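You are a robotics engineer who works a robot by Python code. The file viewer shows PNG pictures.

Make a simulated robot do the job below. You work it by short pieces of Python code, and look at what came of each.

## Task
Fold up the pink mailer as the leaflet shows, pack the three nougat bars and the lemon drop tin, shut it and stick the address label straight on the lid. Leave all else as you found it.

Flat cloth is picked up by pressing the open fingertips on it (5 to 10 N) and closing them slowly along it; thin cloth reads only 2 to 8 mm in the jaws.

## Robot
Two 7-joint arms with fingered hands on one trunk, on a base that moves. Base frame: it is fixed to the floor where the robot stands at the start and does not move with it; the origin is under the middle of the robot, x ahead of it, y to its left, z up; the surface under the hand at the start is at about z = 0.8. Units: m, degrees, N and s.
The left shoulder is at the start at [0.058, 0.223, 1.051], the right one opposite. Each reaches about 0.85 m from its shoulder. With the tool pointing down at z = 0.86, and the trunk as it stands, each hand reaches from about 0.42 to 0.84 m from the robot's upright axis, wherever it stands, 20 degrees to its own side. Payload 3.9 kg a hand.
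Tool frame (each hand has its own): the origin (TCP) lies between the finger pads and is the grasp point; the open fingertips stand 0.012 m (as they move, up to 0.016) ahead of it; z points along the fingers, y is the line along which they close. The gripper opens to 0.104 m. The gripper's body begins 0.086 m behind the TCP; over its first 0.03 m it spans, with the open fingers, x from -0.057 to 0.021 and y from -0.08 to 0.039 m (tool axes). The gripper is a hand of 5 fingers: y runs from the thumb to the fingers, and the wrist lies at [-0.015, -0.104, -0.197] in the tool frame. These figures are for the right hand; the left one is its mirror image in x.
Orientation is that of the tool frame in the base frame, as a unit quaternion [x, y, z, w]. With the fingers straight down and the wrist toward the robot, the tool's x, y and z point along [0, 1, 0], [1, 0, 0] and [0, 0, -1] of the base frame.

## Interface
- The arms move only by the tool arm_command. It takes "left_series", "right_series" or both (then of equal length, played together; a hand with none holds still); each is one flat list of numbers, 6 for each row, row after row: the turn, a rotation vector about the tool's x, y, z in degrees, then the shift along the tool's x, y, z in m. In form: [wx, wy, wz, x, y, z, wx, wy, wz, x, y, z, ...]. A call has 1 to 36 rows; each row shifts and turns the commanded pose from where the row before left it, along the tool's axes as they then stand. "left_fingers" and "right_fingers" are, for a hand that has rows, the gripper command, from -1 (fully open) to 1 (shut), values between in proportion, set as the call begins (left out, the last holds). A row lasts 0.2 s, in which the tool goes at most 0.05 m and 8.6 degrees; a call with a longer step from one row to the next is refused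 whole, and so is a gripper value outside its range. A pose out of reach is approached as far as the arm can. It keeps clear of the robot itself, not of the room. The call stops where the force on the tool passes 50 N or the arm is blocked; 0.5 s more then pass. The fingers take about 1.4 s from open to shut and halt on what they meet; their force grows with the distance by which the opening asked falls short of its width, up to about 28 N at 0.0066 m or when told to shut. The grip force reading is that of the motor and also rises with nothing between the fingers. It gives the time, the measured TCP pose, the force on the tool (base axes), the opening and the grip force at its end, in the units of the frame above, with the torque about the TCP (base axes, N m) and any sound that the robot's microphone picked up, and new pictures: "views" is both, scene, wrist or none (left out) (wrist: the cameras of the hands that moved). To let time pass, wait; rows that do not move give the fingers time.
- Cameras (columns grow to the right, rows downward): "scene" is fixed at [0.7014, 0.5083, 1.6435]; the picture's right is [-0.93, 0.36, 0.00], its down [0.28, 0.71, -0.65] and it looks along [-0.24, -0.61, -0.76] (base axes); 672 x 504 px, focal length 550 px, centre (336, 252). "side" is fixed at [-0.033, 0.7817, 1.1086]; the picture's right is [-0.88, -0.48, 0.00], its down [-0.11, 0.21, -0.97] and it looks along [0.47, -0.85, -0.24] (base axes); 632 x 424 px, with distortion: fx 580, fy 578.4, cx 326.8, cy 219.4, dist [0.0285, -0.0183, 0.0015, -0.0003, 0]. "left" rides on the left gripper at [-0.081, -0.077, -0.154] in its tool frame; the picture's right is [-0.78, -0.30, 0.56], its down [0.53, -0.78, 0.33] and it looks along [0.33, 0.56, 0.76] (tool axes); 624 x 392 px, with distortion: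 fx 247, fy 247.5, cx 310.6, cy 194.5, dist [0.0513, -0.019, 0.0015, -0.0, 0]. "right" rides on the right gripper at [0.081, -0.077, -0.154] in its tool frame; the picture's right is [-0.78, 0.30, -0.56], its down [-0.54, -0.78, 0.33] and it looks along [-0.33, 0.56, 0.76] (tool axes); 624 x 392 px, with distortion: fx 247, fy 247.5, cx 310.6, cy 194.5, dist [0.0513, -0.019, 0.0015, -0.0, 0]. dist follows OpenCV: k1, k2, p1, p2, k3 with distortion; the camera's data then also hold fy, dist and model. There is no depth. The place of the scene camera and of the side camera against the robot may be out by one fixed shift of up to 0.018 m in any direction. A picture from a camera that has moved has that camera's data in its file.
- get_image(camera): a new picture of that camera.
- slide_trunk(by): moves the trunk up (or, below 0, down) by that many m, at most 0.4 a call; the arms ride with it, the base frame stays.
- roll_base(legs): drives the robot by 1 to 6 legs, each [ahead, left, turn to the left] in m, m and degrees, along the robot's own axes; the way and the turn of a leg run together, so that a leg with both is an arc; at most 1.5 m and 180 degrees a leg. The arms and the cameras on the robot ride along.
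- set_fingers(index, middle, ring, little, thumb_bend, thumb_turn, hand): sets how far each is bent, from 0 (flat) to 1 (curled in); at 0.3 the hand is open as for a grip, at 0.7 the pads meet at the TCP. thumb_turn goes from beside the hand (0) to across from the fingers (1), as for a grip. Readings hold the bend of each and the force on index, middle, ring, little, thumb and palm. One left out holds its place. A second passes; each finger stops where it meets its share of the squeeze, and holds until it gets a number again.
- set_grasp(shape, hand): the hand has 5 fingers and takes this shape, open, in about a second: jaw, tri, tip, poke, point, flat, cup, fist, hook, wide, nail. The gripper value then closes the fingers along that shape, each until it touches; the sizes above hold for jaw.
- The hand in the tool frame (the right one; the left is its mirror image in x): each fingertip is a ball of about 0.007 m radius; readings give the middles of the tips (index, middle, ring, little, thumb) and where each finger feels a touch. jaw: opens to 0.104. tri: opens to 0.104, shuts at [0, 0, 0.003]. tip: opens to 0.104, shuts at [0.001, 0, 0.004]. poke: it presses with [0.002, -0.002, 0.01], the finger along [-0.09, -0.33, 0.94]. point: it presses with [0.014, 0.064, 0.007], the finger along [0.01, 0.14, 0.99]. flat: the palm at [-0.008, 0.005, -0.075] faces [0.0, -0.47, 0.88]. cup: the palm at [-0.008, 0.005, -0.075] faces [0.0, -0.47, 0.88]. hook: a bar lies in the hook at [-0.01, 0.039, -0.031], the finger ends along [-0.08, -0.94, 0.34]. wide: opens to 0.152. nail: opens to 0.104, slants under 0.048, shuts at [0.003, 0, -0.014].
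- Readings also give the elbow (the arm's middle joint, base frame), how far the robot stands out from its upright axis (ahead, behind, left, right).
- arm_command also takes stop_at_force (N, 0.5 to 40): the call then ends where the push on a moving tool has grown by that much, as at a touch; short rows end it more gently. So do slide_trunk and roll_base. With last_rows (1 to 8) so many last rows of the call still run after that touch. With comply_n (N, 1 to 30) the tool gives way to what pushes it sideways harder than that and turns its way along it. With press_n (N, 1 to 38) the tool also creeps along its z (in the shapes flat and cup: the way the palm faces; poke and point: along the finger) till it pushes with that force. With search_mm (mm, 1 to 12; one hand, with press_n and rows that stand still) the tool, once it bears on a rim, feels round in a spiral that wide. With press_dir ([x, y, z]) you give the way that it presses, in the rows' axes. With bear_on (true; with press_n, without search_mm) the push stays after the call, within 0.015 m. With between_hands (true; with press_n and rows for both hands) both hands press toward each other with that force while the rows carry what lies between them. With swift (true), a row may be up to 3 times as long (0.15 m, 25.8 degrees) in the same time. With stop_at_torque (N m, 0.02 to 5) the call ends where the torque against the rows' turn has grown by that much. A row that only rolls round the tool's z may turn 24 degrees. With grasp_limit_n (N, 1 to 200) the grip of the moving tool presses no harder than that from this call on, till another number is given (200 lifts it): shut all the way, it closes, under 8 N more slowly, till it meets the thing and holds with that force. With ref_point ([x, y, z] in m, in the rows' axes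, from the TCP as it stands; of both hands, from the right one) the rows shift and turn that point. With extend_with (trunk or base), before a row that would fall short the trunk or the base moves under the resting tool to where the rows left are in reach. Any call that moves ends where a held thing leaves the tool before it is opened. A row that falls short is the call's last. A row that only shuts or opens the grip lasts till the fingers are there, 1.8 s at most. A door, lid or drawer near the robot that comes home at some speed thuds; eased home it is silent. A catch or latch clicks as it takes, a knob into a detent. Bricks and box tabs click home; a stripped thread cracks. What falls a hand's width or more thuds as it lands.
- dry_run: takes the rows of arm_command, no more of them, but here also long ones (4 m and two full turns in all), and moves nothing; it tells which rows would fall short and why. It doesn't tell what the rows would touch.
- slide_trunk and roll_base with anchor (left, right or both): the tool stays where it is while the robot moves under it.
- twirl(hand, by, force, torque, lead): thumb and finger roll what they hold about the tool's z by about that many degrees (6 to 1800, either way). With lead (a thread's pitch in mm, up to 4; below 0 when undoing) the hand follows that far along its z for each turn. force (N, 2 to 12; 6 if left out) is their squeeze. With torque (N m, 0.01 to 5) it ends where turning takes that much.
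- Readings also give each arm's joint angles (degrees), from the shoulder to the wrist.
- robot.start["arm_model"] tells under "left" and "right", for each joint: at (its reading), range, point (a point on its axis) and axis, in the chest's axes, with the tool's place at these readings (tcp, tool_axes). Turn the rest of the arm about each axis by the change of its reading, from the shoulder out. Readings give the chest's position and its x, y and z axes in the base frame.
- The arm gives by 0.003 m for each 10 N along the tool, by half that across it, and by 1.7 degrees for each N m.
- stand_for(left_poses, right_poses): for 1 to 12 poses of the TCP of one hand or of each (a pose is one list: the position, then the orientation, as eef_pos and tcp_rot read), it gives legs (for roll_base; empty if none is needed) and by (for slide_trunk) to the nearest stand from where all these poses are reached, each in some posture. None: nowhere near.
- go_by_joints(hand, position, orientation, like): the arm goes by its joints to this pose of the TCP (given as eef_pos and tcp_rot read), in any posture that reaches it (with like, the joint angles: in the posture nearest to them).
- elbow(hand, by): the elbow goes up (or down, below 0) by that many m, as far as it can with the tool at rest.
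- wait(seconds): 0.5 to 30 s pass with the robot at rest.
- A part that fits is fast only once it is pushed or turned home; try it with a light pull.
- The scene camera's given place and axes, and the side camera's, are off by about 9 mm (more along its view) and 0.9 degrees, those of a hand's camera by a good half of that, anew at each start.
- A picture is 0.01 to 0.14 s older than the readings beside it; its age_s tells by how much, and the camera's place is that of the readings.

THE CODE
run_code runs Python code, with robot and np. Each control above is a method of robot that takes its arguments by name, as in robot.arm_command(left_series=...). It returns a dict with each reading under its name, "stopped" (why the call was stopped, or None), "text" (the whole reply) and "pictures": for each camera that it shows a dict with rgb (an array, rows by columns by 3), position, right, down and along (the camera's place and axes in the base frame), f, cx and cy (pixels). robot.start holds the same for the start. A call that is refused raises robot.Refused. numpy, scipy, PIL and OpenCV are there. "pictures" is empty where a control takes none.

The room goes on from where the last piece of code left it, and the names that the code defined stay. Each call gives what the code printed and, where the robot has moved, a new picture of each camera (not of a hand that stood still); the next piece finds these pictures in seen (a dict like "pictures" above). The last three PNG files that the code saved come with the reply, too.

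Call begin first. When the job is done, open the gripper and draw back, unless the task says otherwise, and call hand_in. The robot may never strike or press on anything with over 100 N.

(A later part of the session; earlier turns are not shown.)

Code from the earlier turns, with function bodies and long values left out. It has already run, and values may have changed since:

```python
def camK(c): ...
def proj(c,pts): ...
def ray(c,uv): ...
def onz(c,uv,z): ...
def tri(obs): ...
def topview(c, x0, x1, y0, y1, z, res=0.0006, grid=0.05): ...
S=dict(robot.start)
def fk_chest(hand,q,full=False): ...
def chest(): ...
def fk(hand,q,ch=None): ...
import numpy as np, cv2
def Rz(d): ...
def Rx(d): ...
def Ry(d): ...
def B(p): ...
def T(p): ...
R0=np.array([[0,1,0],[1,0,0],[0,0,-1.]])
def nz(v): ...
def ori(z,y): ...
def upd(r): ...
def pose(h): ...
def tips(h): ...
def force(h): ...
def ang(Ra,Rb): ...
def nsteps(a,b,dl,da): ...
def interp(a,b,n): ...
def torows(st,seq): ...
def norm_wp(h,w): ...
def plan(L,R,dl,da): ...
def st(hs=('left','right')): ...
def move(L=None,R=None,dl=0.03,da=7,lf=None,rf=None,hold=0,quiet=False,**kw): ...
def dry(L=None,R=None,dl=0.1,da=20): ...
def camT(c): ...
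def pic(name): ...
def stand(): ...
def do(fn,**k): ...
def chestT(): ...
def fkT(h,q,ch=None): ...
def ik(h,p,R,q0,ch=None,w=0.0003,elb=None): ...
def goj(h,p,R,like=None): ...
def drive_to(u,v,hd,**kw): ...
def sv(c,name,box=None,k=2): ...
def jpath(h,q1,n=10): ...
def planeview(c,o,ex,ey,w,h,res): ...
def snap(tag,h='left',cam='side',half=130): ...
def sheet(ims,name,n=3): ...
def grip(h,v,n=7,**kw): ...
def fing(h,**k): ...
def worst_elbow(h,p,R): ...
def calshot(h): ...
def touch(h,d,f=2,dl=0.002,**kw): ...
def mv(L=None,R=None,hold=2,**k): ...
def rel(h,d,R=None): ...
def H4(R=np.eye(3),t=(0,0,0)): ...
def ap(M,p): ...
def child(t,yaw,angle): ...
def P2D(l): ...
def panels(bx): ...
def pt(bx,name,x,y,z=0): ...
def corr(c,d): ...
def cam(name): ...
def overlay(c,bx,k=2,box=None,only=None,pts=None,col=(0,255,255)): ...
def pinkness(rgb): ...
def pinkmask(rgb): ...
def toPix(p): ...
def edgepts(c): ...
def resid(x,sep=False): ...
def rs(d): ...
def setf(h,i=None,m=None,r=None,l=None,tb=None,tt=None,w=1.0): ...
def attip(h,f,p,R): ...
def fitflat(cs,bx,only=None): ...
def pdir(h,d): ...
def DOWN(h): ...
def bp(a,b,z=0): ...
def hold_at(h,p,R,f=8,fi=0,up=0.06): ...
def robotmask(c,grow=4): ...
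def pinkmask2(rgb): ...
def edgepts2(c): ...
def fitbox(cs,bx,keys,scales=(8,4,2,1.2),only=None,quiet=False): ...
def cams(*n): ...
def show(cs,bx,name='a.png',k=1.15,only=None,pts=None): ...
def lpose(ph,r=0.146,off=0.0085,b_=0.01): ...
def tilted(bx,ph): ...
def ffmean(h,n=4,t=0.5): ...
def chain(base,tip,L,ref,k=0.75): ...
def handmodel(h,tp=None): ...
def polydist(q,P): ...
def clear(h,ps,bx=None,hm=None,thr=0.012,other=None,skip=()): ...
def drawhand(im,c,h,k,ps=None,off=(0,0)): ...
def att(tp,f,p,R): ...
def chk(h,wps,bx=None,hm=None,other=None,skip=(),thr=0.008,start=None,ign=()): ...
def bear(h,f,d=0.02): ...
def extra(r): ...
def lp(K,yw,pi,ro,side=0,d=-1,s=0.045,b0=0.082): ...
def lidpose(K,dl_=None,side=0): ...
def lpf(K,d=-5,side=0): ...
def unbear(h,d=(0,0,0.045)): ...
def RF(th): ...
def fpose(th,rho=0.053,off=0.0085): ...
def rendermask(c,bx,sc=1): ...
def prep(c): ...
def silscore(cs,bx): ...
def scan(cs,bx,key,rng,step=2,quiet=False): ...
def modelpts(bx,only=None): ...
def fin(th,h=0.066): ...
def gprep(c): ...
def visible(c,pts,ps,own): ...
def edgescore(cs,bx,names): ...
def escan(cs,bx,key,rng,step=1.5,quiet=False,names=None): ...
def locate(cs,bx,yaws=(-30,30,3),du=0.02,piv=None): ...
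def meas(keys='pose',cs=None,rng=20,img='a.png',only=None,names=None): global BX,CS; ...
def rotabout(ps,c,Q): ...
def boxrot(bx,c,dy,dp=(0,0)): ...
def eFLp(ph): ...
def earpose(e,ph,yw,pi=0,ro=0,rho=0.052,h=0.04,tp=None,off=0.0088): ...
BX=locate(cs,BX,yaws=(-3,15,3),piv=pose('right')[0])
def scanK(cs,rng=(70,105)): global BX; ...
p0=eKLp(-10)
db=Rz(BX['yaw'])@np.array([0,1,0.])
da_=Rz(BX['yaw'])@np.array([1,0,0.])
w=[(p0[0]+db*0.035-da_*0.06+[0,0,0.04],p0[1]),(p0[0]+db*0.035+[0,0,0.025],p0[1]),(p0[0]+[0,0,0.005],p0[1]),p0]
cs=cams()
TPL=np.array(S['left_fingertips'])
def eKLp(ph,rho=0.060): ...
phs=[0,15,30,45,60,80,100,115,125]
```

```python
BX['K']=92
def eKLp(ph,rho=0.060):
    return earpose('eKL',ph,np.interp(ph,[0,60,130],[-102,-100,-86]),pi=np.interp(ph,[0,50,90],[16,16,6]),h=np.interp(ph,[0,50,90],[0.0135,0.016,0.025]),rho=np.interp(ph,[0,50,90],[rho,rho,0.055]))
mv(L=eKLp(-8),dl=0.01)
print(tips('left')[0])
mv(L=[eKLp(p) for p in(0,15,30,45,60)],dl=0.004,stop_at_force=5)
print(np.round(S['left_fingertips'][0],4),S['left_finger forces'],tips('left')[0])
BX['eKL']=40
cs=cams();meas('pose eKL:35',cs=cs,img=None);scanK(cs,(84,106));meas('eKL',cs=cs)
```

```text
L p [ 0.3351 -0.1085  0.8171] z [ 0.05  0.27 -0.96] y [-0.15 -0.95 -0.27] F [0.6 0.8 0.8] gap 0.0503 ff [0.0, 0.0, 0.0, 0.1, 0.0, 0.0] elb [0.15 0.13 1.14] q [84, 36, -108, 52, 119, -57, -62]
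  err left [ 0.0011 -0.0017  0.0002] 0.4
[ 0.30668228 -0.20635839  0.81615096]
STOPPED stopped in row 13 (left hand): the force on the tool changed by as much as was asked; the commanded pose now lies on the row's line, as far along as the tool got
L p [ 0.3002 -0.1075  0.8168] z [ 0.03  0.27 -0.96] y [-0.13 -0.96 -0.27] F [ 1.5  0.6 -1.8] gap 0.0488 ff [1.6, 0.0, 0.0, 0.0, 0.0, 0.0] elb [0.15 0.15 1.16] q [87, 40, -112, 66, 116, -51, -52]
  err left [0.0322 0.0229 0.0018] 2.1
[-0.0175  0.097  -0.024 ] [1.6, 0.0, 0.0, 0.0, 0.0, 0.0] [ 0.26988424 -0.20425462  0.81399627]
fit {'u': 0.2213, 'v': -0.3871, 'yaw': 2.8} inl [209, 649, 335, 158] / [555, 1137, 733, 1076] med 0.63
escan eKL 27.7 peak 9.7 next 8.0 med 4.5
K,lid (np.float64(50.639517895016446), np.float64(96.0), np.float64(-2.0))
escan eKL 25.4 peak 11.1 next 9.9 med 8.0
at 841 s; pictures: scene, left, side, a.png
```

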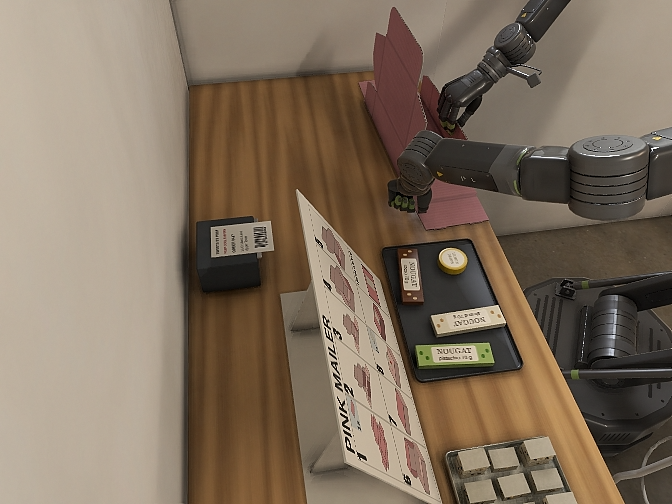

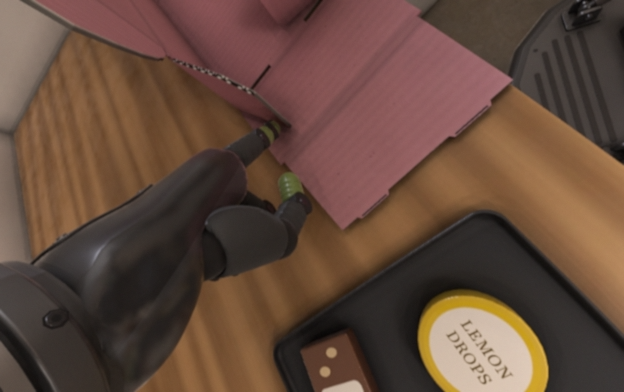

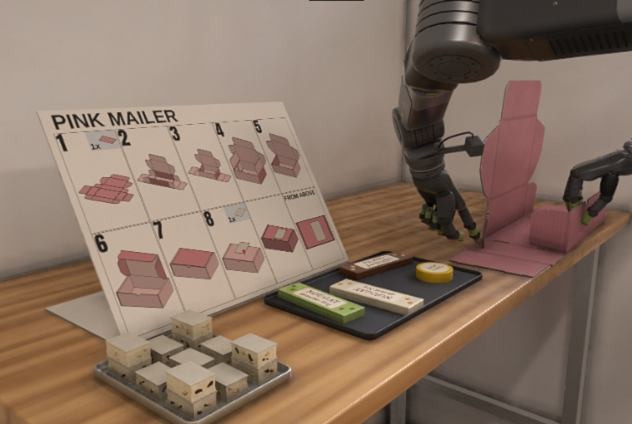

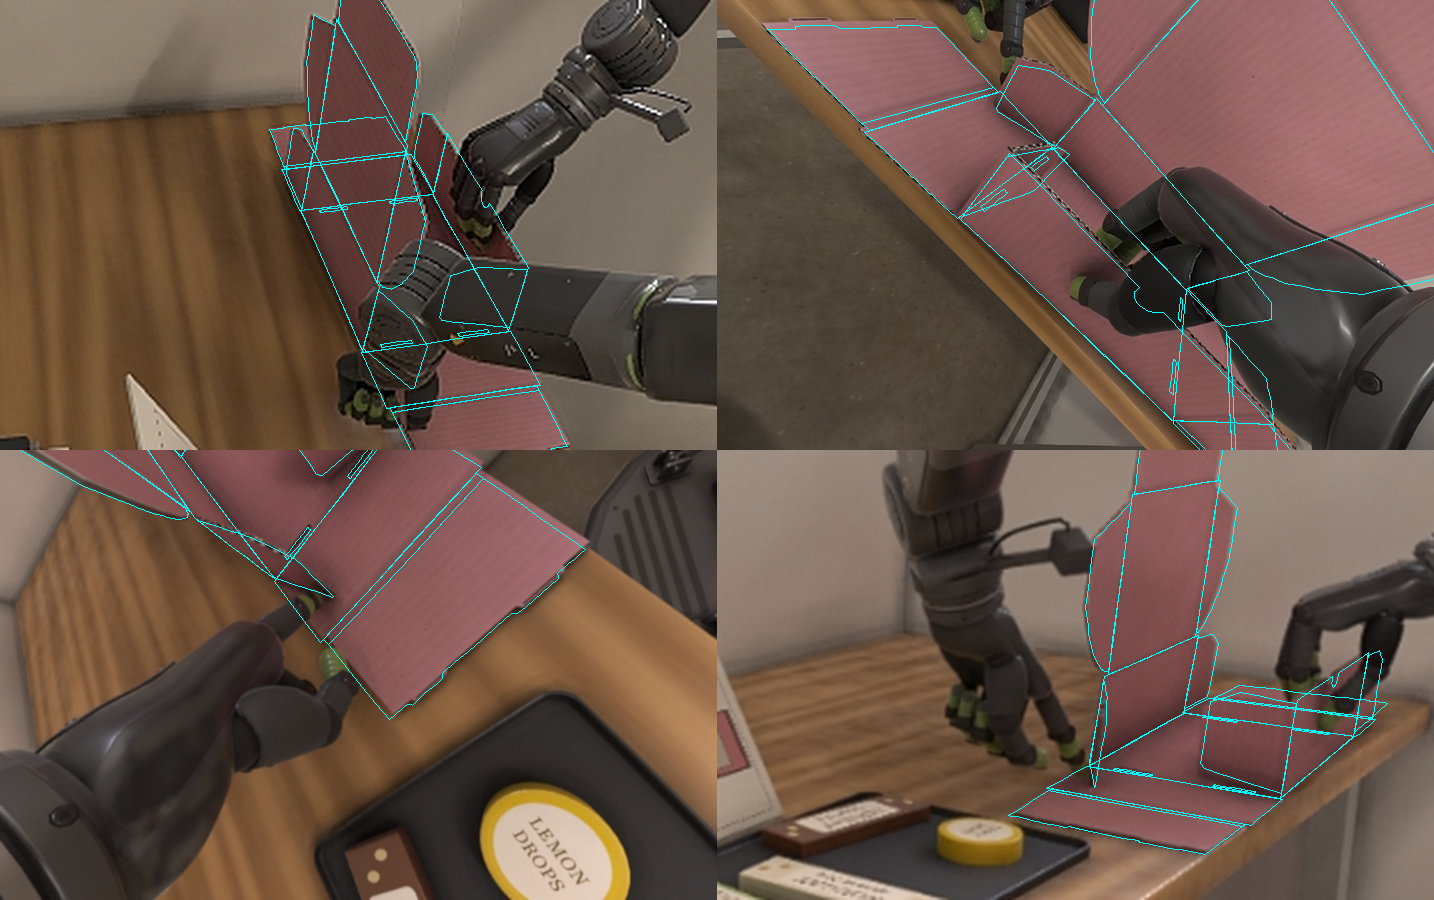

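```python
mv(L=rel('left',[0.022,0.004,0.004]),dl=0.008,hold=4,quiet=True)
BX['eKL']=8
def kin(K,h=0.058,b_=0.10,off=0.0088): return att(TPL,0,pt(dict(BX,K=K),'K',h,b_,off),Rz(BX['yaw']-66)@Ry(0)@R0)
db=Rz(BX['yaw'])@np.array([0,1,0.]);da_=Rz(BX['yaw'])@np.array([1,0,0.])
p1=rel('left',db*0.04+[0,0,0.03])
k0=kin(112)
w=[rel('left',db*0.012+[0,0,0.015]),p1,(p1[0]-da_*0.08+[0,0,0.01],k0[1]),(k0[0]+db*0.06-da_*0.012,k0[1]),k0]
ok=chk('left',w,BX,other=pose('right'),thr=0.007)
Ks=[100,90,80,72]
chk('left',[kin(K) for K in Ks],[dict(BX,K=min(K,96)) for K in Ks],other=pose('right'),start=k0,thr=0.006)
```

```text
wp 4 ik 0.0 elb  [(3, 'littleP', 'eKL'), (4, 'littleM', 'eKL')]
chk left see above
 wp 0 ik 0.0 elb  [(0, 'ringP', 'eKL'), (1, 'ringM', 'eKL'), (4, 'littleP', 'eKL'), (5, 'littleM', 'eKL')]
 wp 1 ik 0.0 elb  [(-1, 'ringP', 'eKL'), (0, 'ringM', 'eKL'), (2, 'indexD', 'K'), (3, 'middleP', 'eKL'), (5, 'middleM', 'eKL')]
 wp 2 ik 0.0 elb  [(-1, 'ringP', 'eKL'), (0, 'ringM', 'eKL'), (2, 'indexD', 'K'), (3, 'middleP', 'eKL'), (4, 'middleM', 'eKL')]
 wp 3 ik 0.0 elb  [(-1, 'ringP', 'eKL'), (0, 'ringM', 'eKL'), (2, 'indexD', 'K'), (3, 'middleP', 'eKL'), (4, 'middleM', 'eKL')]
chk left see above
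at 843 s; pictures: scene, left, side
```

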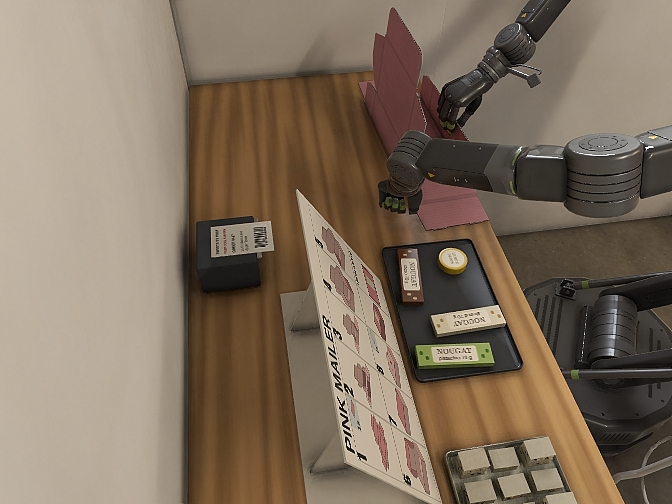

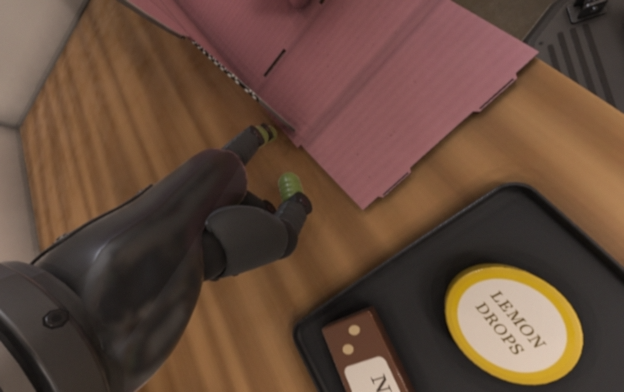

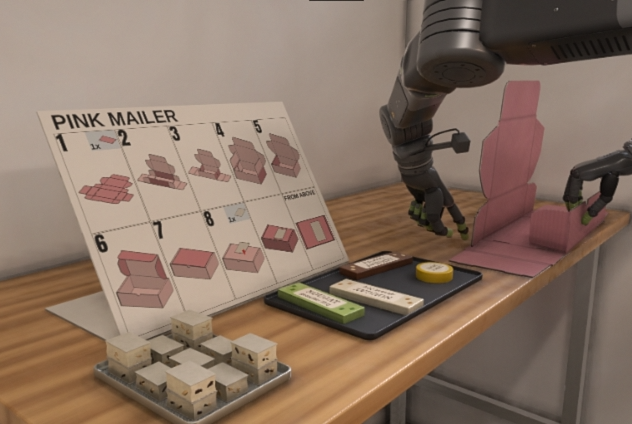

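```python
def kin(K,h=0.058,b_=0.112,off=0.0088): return att(TPL,0,pt(dict(BX,K=K),'K',h,b_,off),Rz(BX['yaw']-52)@R0)
k0=kin(112)
w=[rel('left',db*0.012+[0,0,0.015]),p1,(p1[0]-da_*0.08+[0,0,0.01],Rz(-20)@k0[1]),(k0[0]+db*0.05-da_*0.012,k0[1]),k0]
ok=chk('left',w,BX,other=pose('right'),thr=0.007)
Ks=[100,90,80,72]
chk('left',[kin(K) for K in Ks],[dict(BX,K=min(K,96)) for K in Ks],other=pose('right'),start=k0,thr=0.006,ign=('indexD',))
if ok:
    mv(L=w,quiet=True)
    mv(L=[kin(K) for K in Ks],dl=0.005,stop_at_force=7)
    cs=cams();BX.update(K=74,lid=-2);scanK(cs,(64,90));show(cs,BX,'b.png')
    do('wait',seconds=2)
    mv(L=[kin(K) for K in(85,100,112)],dl=0.004,hold=3)
    cs=cams();BX.update(K=84,lid=-2);meas('pose',cs=cs,img=None);scanK(cs,(74,98));meas('eKL',cs=cs)
```

```text
chk left ok
chk left ok
L p [ 0.2465 -0.1861  0.8318] z [ 0.  0. -1.] y [ 0.65 -0.76  0.  ] F [-0.4  0.  -0.2] gap 0.0504 ff [0.9, 0.1, 0.1, 0.0, 0.1, 0.1] elb [0.14 0.17 1.16] q [86, 44, -112, 95, 50, -39, 57]
  err left [-0.0004  0.0022 -0.0006] 0.3
K,lid (np.float64(54.083015031953536), np.float64(68.0), np.float64(0.0))
L p [ 0.2082 -0.1897  0.8244] z [ 0.  0. -1.] y [ 0.65 -0.76  0.  ] F [-0.5  1.   0.2] gap 0.0478 ff [0.1, 0.1, 0.1, 0.0, 0.0, 0.0] elb [0.14 0.18 1.15] q [84, 44, -111, 102, 42, -44, 65]
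fit {'u': 0.2212, 'v': -0.3836, 'yaw': 2.7} inl [320, 565, 406, 186] / [683, 1134, 1104, 953] med 0.6
K,lid (np.float64(53.425634648343475), np.float64(78.0), np.float64(0.0))
escan eKL 6.6 peak 10.1 next 8.6 med 8.0
at 855 s; pictures: scene, left, side, b.png, a.png
```

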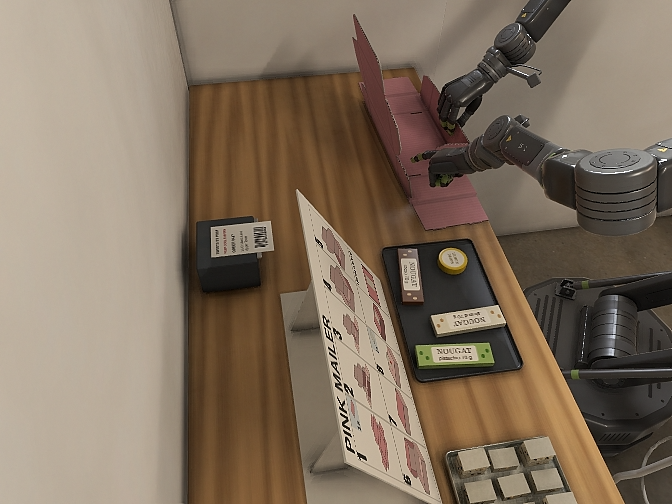

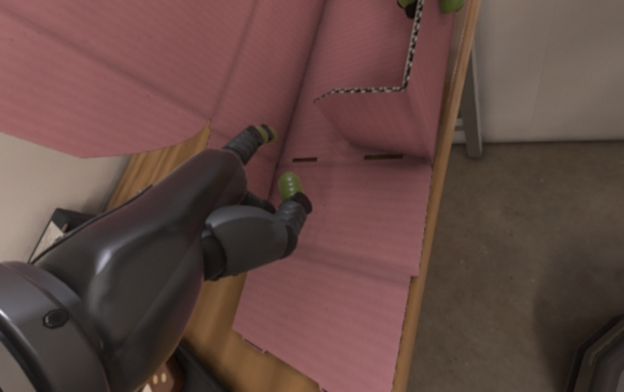

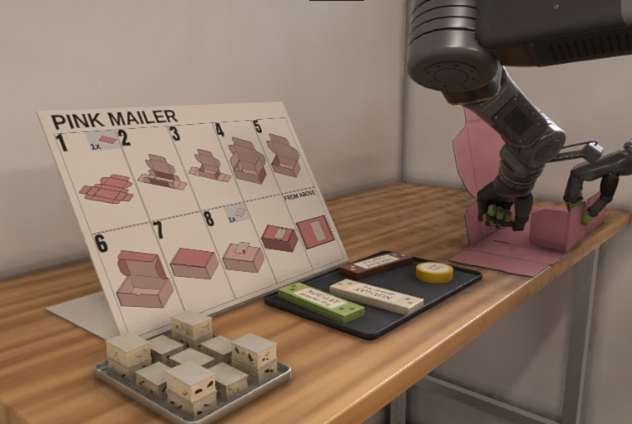

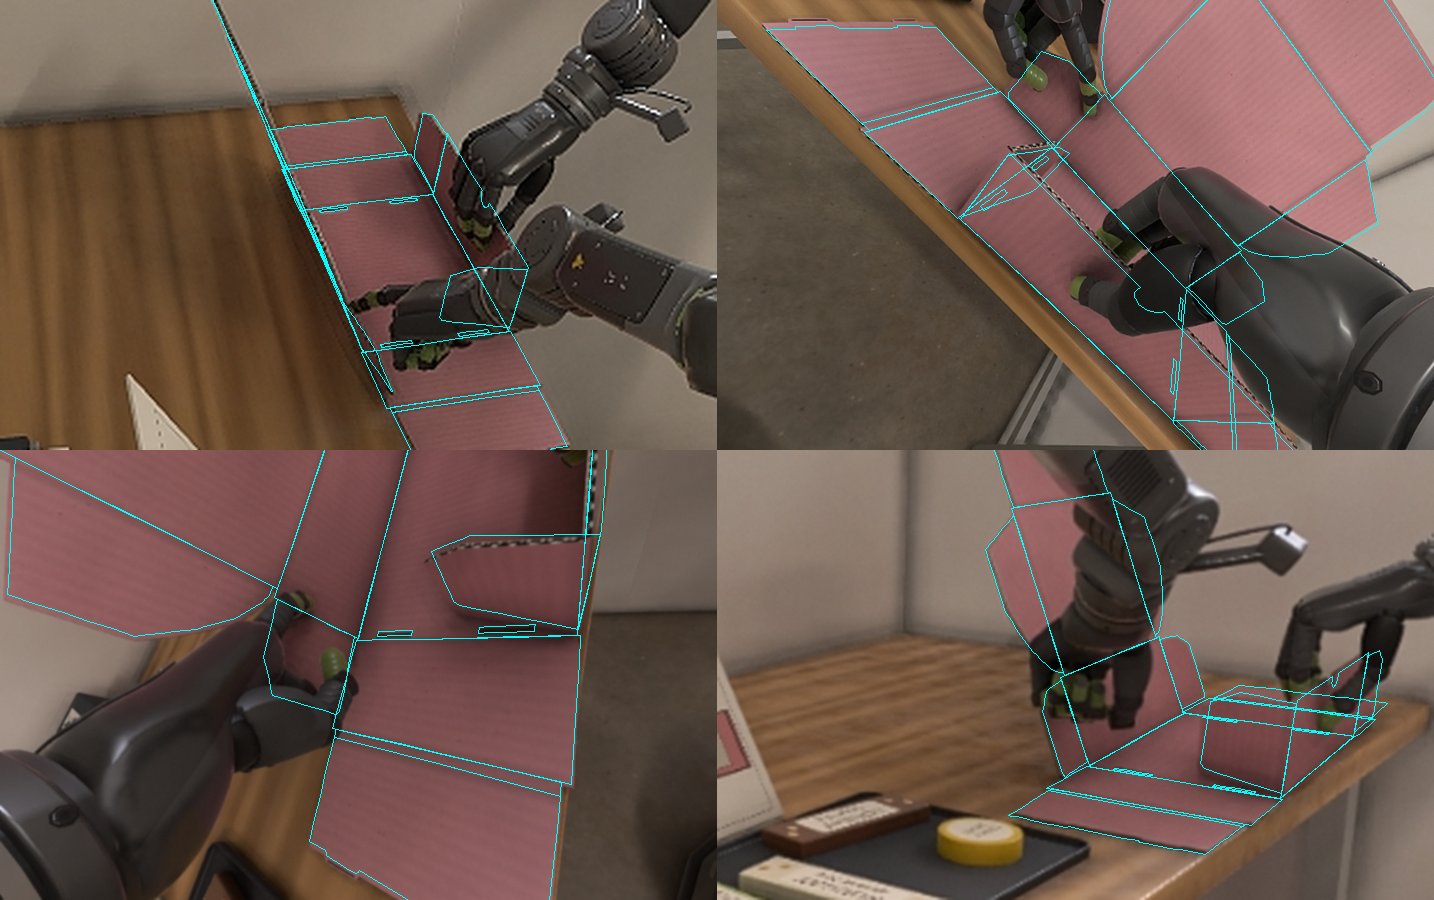

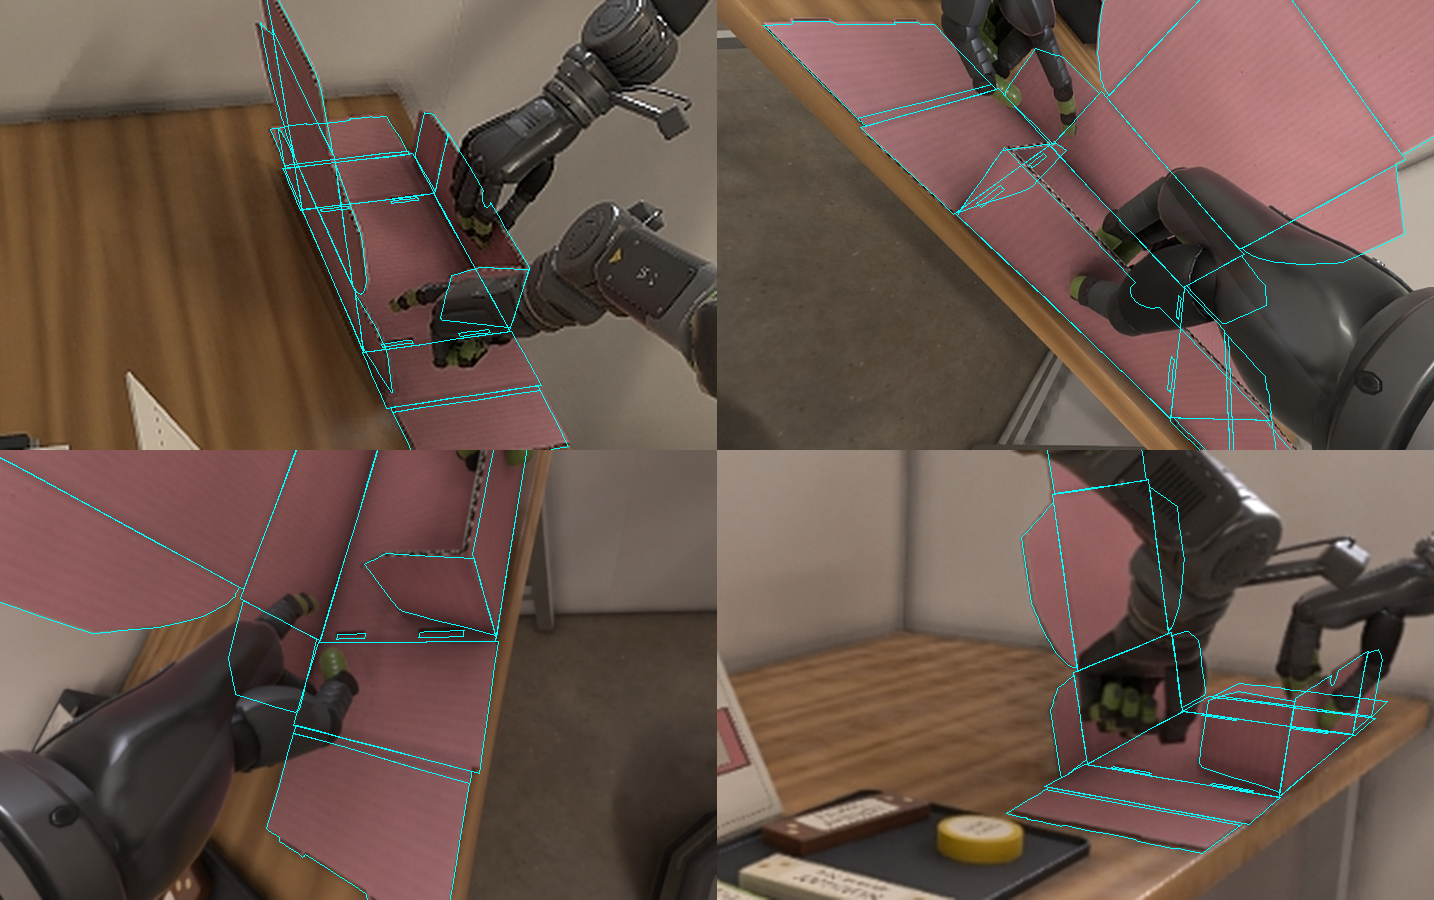

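```python
BX.update(K=80,lid=-1,v=-0.3855)
def eKLp(ph,rho=0.058):
    return earpose('eKL',ph,np.interp(ph,[0,60,130],[-102,-100,-86]),pi=np.interp(ph,[0,50,90],[14,12,6]),h=np.interp(ph,[0,50,90],[0.0145,0.012,0.02]),rho=np.interp(ph,[0,50,90],[rho,rho,0.055]))
p0=eKLp(-6)
w=[rel('left',db*0.06+[0,0,0.015]),(p0[0]+db*0.043-da_*0.07+[0,0,0.04],Rz(12)@p0[1]),(p0[0]+db*0.043+[0,0,0.025],p0[1]),(p0[0]+[0,0,0.005],p0[1]),p0]
if chk('left',w,BX,other=pose('right'),thr=0.006):
    mv(L=w,dl=0.02,quiet=True)
    BX['K']=83
    mv(L=[eKLp(p) for p in(5,18,32,46,60)],dl=0.004,stop_at_force=5)
    print(np.round(S['left_fingertips'][0],4),S['left_finger forces'],tips('left')[0])
    BX['eKL']=45
    cs=cams();meas('pose eKL:35',cs=cs,img=None);scanK(cs,(76,100));meas('eKL',cs=cs)
```

```text
wp 4 ik 0.0 elb  [(4, 'indexD', 'table')]
chk left see above
at 855 s; pictures: none, as the robot has not moved
```

```python
p0=(p0[0]+[0,0,0.0035],p0[1]);w[-1]=p0
if chk('left',w,BX,other=pose('right'),thr=0.005):
    mv(L=w,dl=0.02,quiet=True)
    BX['K']=83
    mv(L=[eKLp(p) for p in(8,20,32,46,60)],dl=0.004,stop_at_force=5)
    print(np.round(S['left_fingertips'][0],4),S['left_finger forces'],tips('left')[0])
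    BX['eKL']=45
    cs=cams();meas('pose eKL:35',cs=cs,img=None);scanK(cs,(76,100));meas('eKL',cs=cs)
```

```text
chk left ok
L p [ 0.275  -0.1281  0.8129] z [ 0.03  0.17 -0.98] y [-0.13 -0.98 -0.18] F [0.3 0.4 0.1] gap 0.0488 ff [0.8, 0.0, 0.0, 0.0, 0.1, 0.0] elb [0.15 0.17 1.15] q [86, 42, -111, 72, 116, -45, -50]
  err left [0.0019 0.0012 0.0005] 0.4
[-0.0135  0.0965 -0.0245] [0.8, 0.0, 0.0, 0.0, 0.1, 0.0] [ 0.24873247 -0.22486795  0.8200139 ]
fit {'u': 0.2218, 'v': -0.3891, 'yaw': 2.8} inl [229, 609, 387, 178] / [601, 1222, 694, 1131] med 0.56
escan eKL 62.7 peak 9.3 next 8.9 med 5.9
K,lid (np.float64(55.53321762818251), np.float64(86.0), np.float64(-2.0))
escan eKL 61.1 peak 10.7 next 10.2 med 7.5
at 864 s; pictures: scene, left, side, a.png
```

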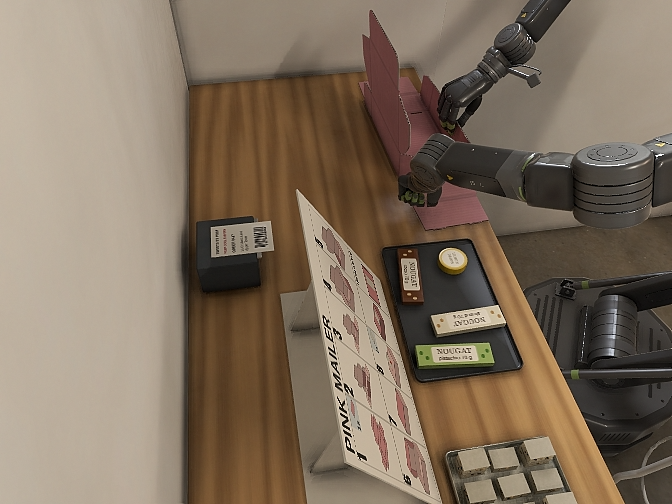

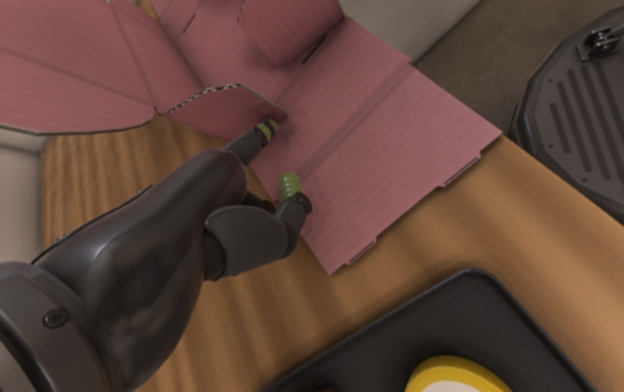

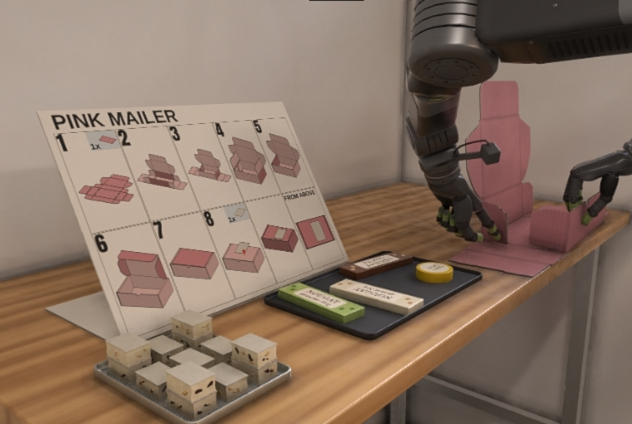

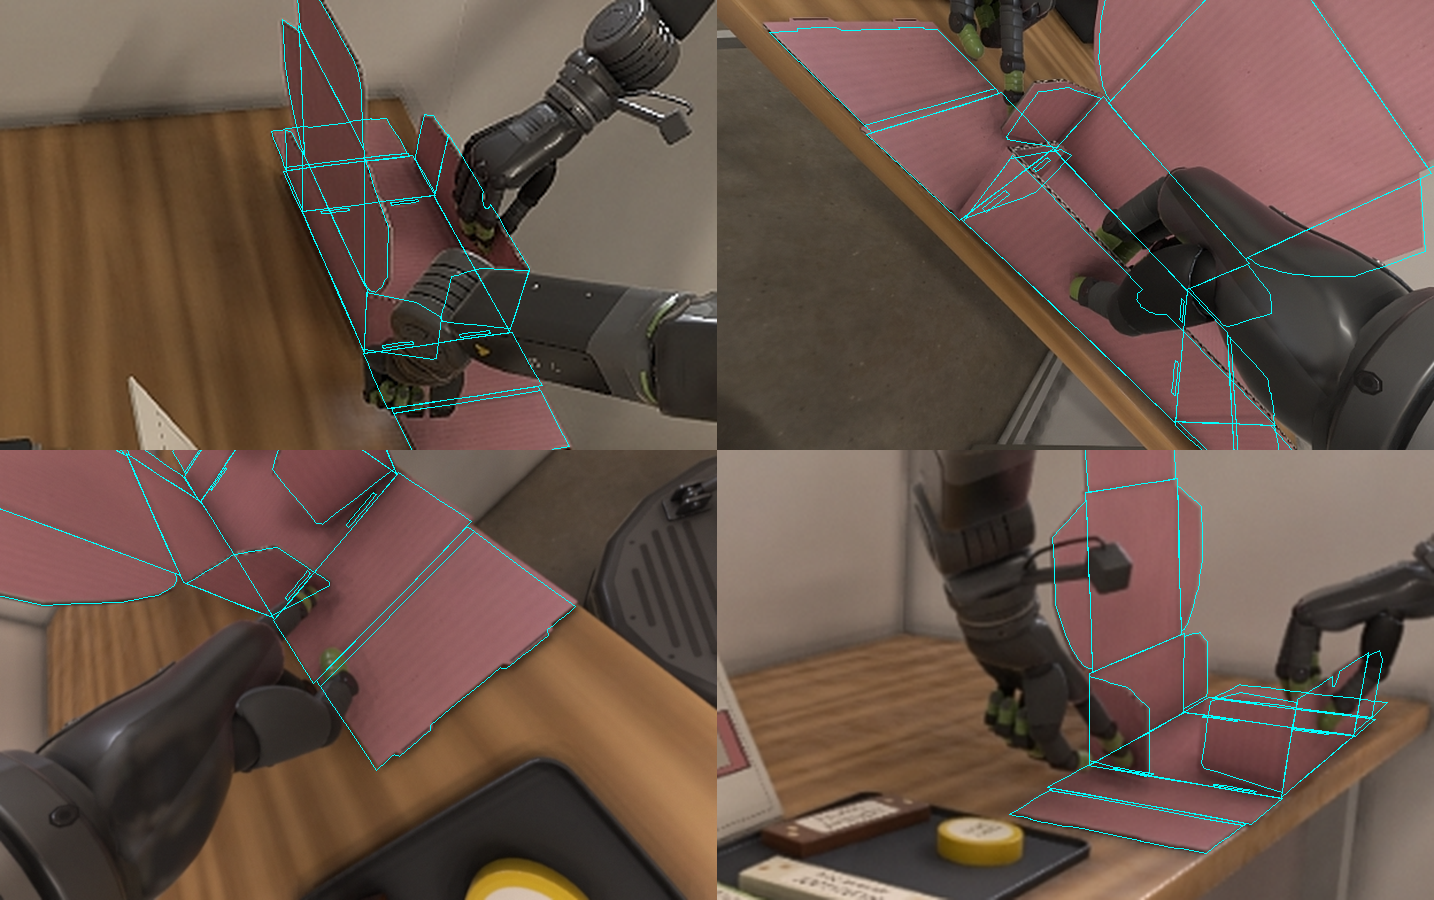

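```python
BX.update(K=86,lid=-1,v=-0.387)
phs=[75,90,105,115,124]
chk('left',[eKLp(p) for p in phs],[dict(BX,eKL=p) for p in phs],other=pose('right'),thr=0.006,ign=('indexD',))
mv(L=[eKLp(p) for p in phs],dl=0.004,stop_at_force=5)
print(np.round(S['left_fingertips'][0],4),S['left_finger forces'],tips('left')[0])
BX['eKL']=125
cs=cams();meas('eKL:25',cs=cs,img=None);scanK(cs,(76,100));meas('eKL',cs=cs)
```

```text
chk left ok
L p [ 0.2476 -0.189   0.8089] z [-0.01  0.11 -0.99] y [ 0.1  -0.99 -0.11] F [-1.6  1.3  0.8] gap 0.0539 ff [0.9, 0.1, 0.0, 0.1, 0.0, 0.1] elb [0.15 0.13 1.17] q [90, 37, -120, 78, 109, -30, -23]
[-0.0216  0.1026 -0.0339] [0.9, 0.1, 0.0, 0.1, 0.0, 0.1] [ 0.23646358 -0.29633148  0.83144157]
escan eKL 123.7 peak 10.6 next 9.5 med 7.8
K,lid (np.float64(51.98353060735876), np.float64(84.0), np.float64(1.0))
escan eKL 122.4 peak 9.9 next 8.9 med 7.8
at 869 s; pictures: scene, left, side, a.png
```

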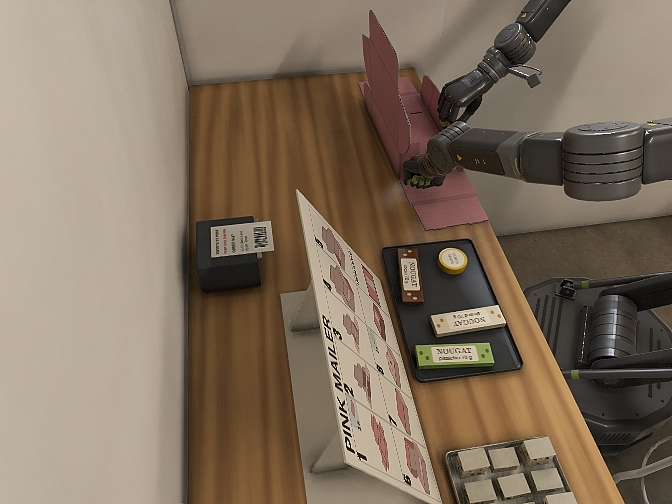

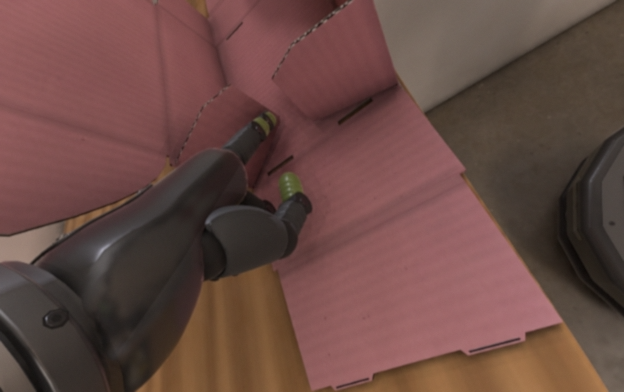

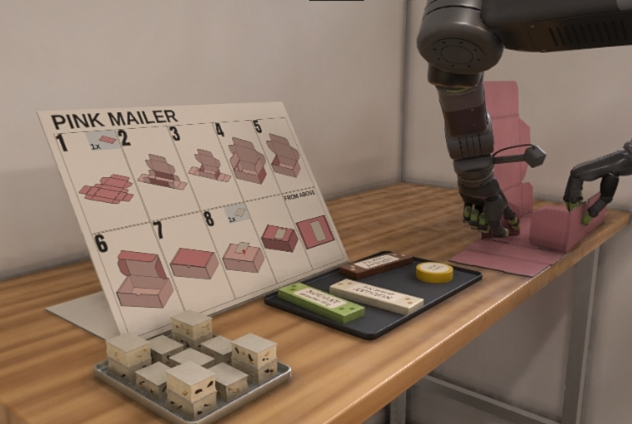

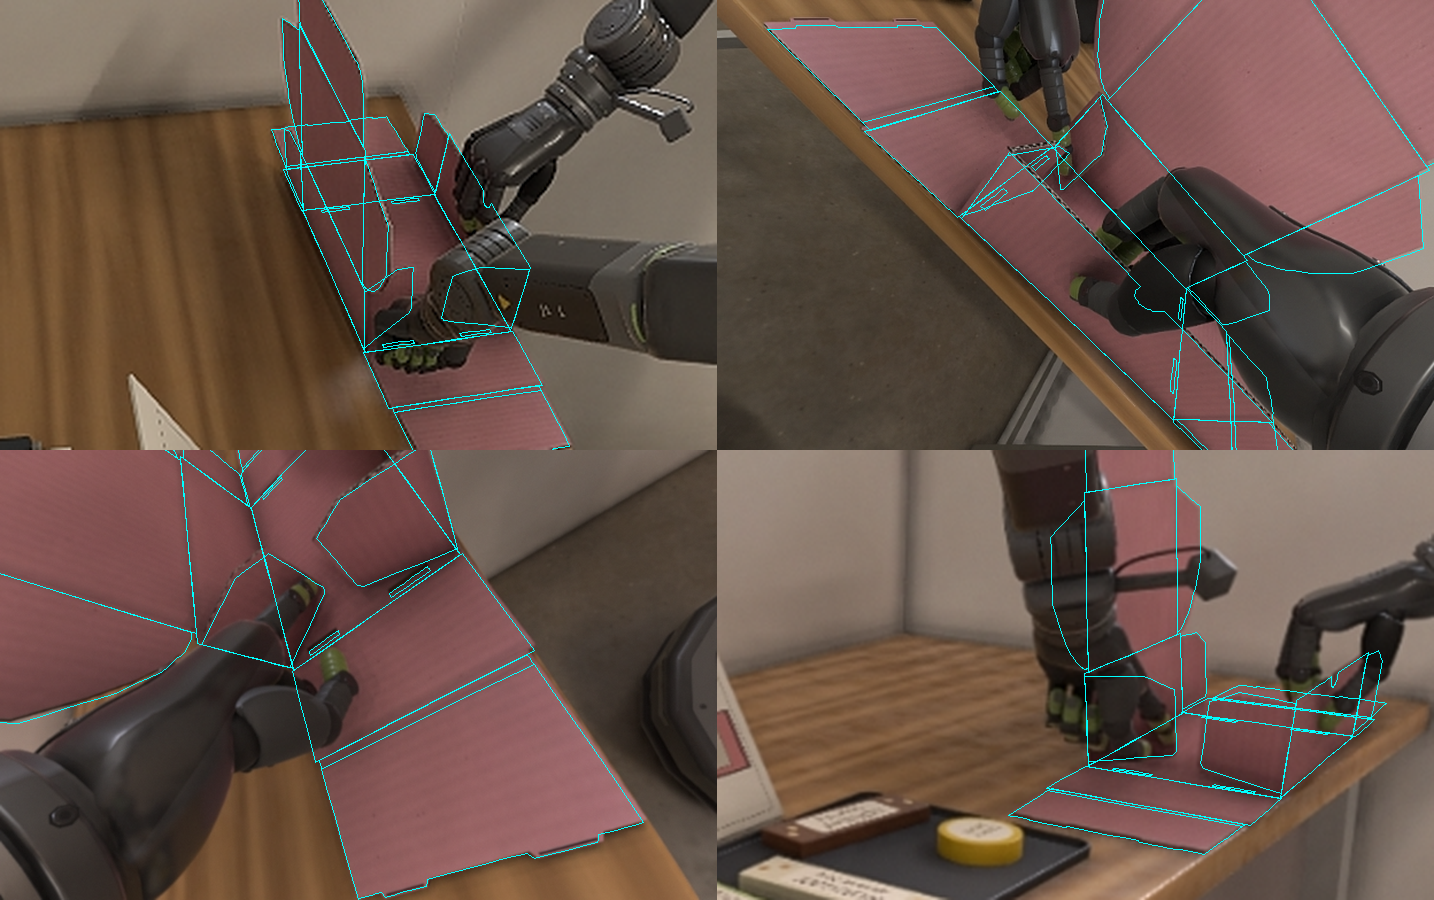

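```python
w=rel('left',da_*0.008-db*0.003)
print(clear('left',w,dict(BX,eKL=130),other=pose('right')))
mv(L=w,dl=0.003,stop_at_force=5)
do('wait',seconds=9)
BX['eKL']=130;meas('eKL:15',img=None)
mv(L=[rel('left',db*0.02-da_*0.01),rel('left',db*0.065-da_*0.015+[0,0,0.015])],dl=0.008,hold=4)
BX['eKL']=97
cs=cams();meas('pose eKL:25',cs=cs,img=None);scanK(cs,(76,100));meas('eKL eFL F',cs=cs)
```

```text
[(2, 'indexD', 'eKL')]
L p [ 0.2556 -0.191   0.8088] z [-0.01  0.11 -0.99] y [ 0.1  -0.99 -0.11] F [-1.1  1.3 -0.9] gap 0.0447 ff [1.8, 0.0, 0.0, 0.0, 0.1, 0.0] elb [0.15 0.13 1.16] q [89, 36, -119, 76, 111, -31, -26]
escan eKL 125.9 peak 9.4 next 8.7 med 8.2
L p [ 0.2384 -0.1271  0.8238] z [-0.01  0.11 -0.99] y [ 0.1  -0.99 -0.11] F [ 0.1 -0.1 -0.4] gap 0.0482 ff [0.0, 0.0, 0.0, 0.0, 0.1, 0.0] elb [0.14 0.19 1.18] q [94, 48, -122, 89, 105, -30, -23]
fit {'u': 0.2221, 'v': -0.3883, 'yaw': 2.7} inl [309, 617, 378, 189] / [628, 1257, 718, 1008] med 0.57
escan eKL 106.3 peak 7.7 next 7.2 med 5.6
K,lid (np.float64(50.74531796352257), np.float64(78.0), np.float64(1.0))
escan eKL 104.3 peak 8.7 next 7.0 med 6.6
escan eFL 102.6 peak 10.7 next 9.2 med 7.5
escan F 88.1 peak 39.7 next 25.8 med 23.5
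at 884 s; pictures: scene, left, side, a.png
```

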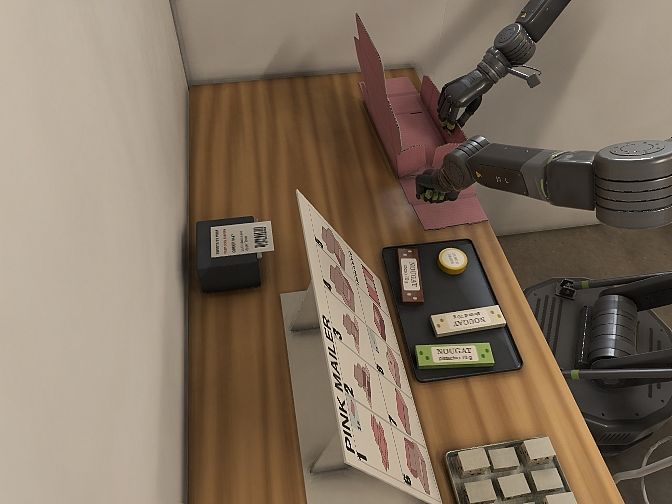

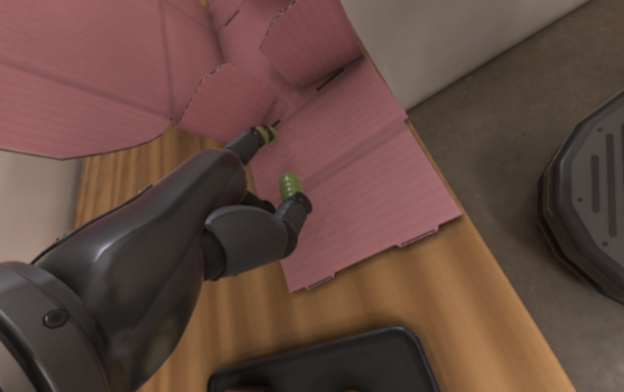

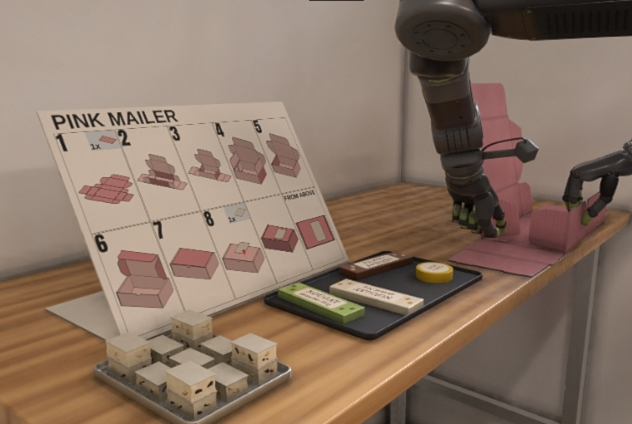

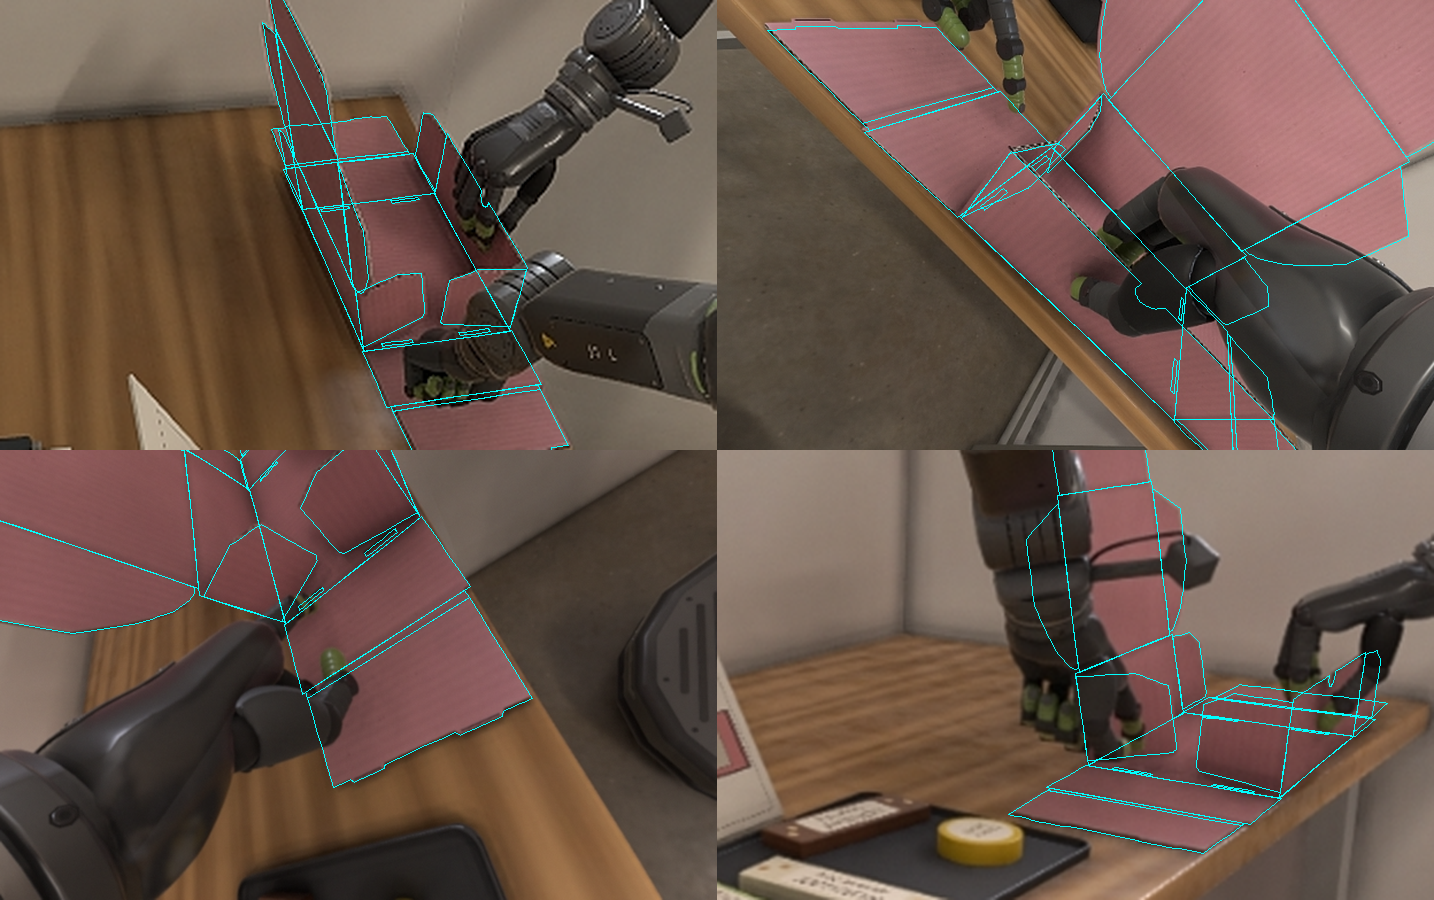

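```python
BX.update(K=78,lid=1,eFL=104,eKL=104,F=87)
w=[rel('left',db*0.03+[0,0,0.04]),rel('left',db*0.06+[0,0,0.075])]
chk('left',w,BX,other=pose('right'))
mv(L=w,quiet=True)
mv(R=rel('right',[0,0,0.011]),dl=0.003,hold=3)
c0=bp(0,0)
ws=[];bs=[]
for t in(0.33,0.66,1):
    p,Q=rotabout(pose('right'),c0,Rz(21*t));d=np.array([0.006,0.02,0])*t;ws.append((p+d,Q));bs.append(boxrot(BX,c0,21*t,d))
ok=chk('right',ws,None,other=pose('left'));print([worst_elbow('right',*w) for w in ws])
for b_ in bs: print(clear('left',pose('left'),b_,thr=0.02), pt(b_,'L2',0.079,0.075).round(3),pt(b_,'L2',0.079,-0.075).round(3))
```

```text
chk left ok
R p [ 0.1424 -0.3635  0.8532] z [ 0.18  0.04 -0.98] y [0.93 0.31 0.18] F [ 0.7  0.4 -0.7] gap 0.0 ff [18.4, 6.5, 2.3, 0.0, 27.2, 0.0] elb [-0.21 -0.53  1.21] q [98, 24, -130, 90, 35, -12, 69]
  err right [-0.0012 -0.0024 -0.0063] 0.6
chk right ok
[(np.float64(-0.545), np.float64(0.486)), (np.float64(-0.543), np.float64(0.501)), (np.float64(-0.539), np.float64(0.519))]
[] [ 0.102 -0.112  0.802] [ 0.25  -0.087  0.802]
[] [ 0.073 -0.122  0.802] [ 0.216 -0.079  0.802]
[(18, 'indexD', 'wL'), (19, 'indexM', 'wL')] [ 0.044 -0.136  0.802] [ 0.182 -0.076  0.802]
at 887 s; pictures: scene, right, left, side
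```

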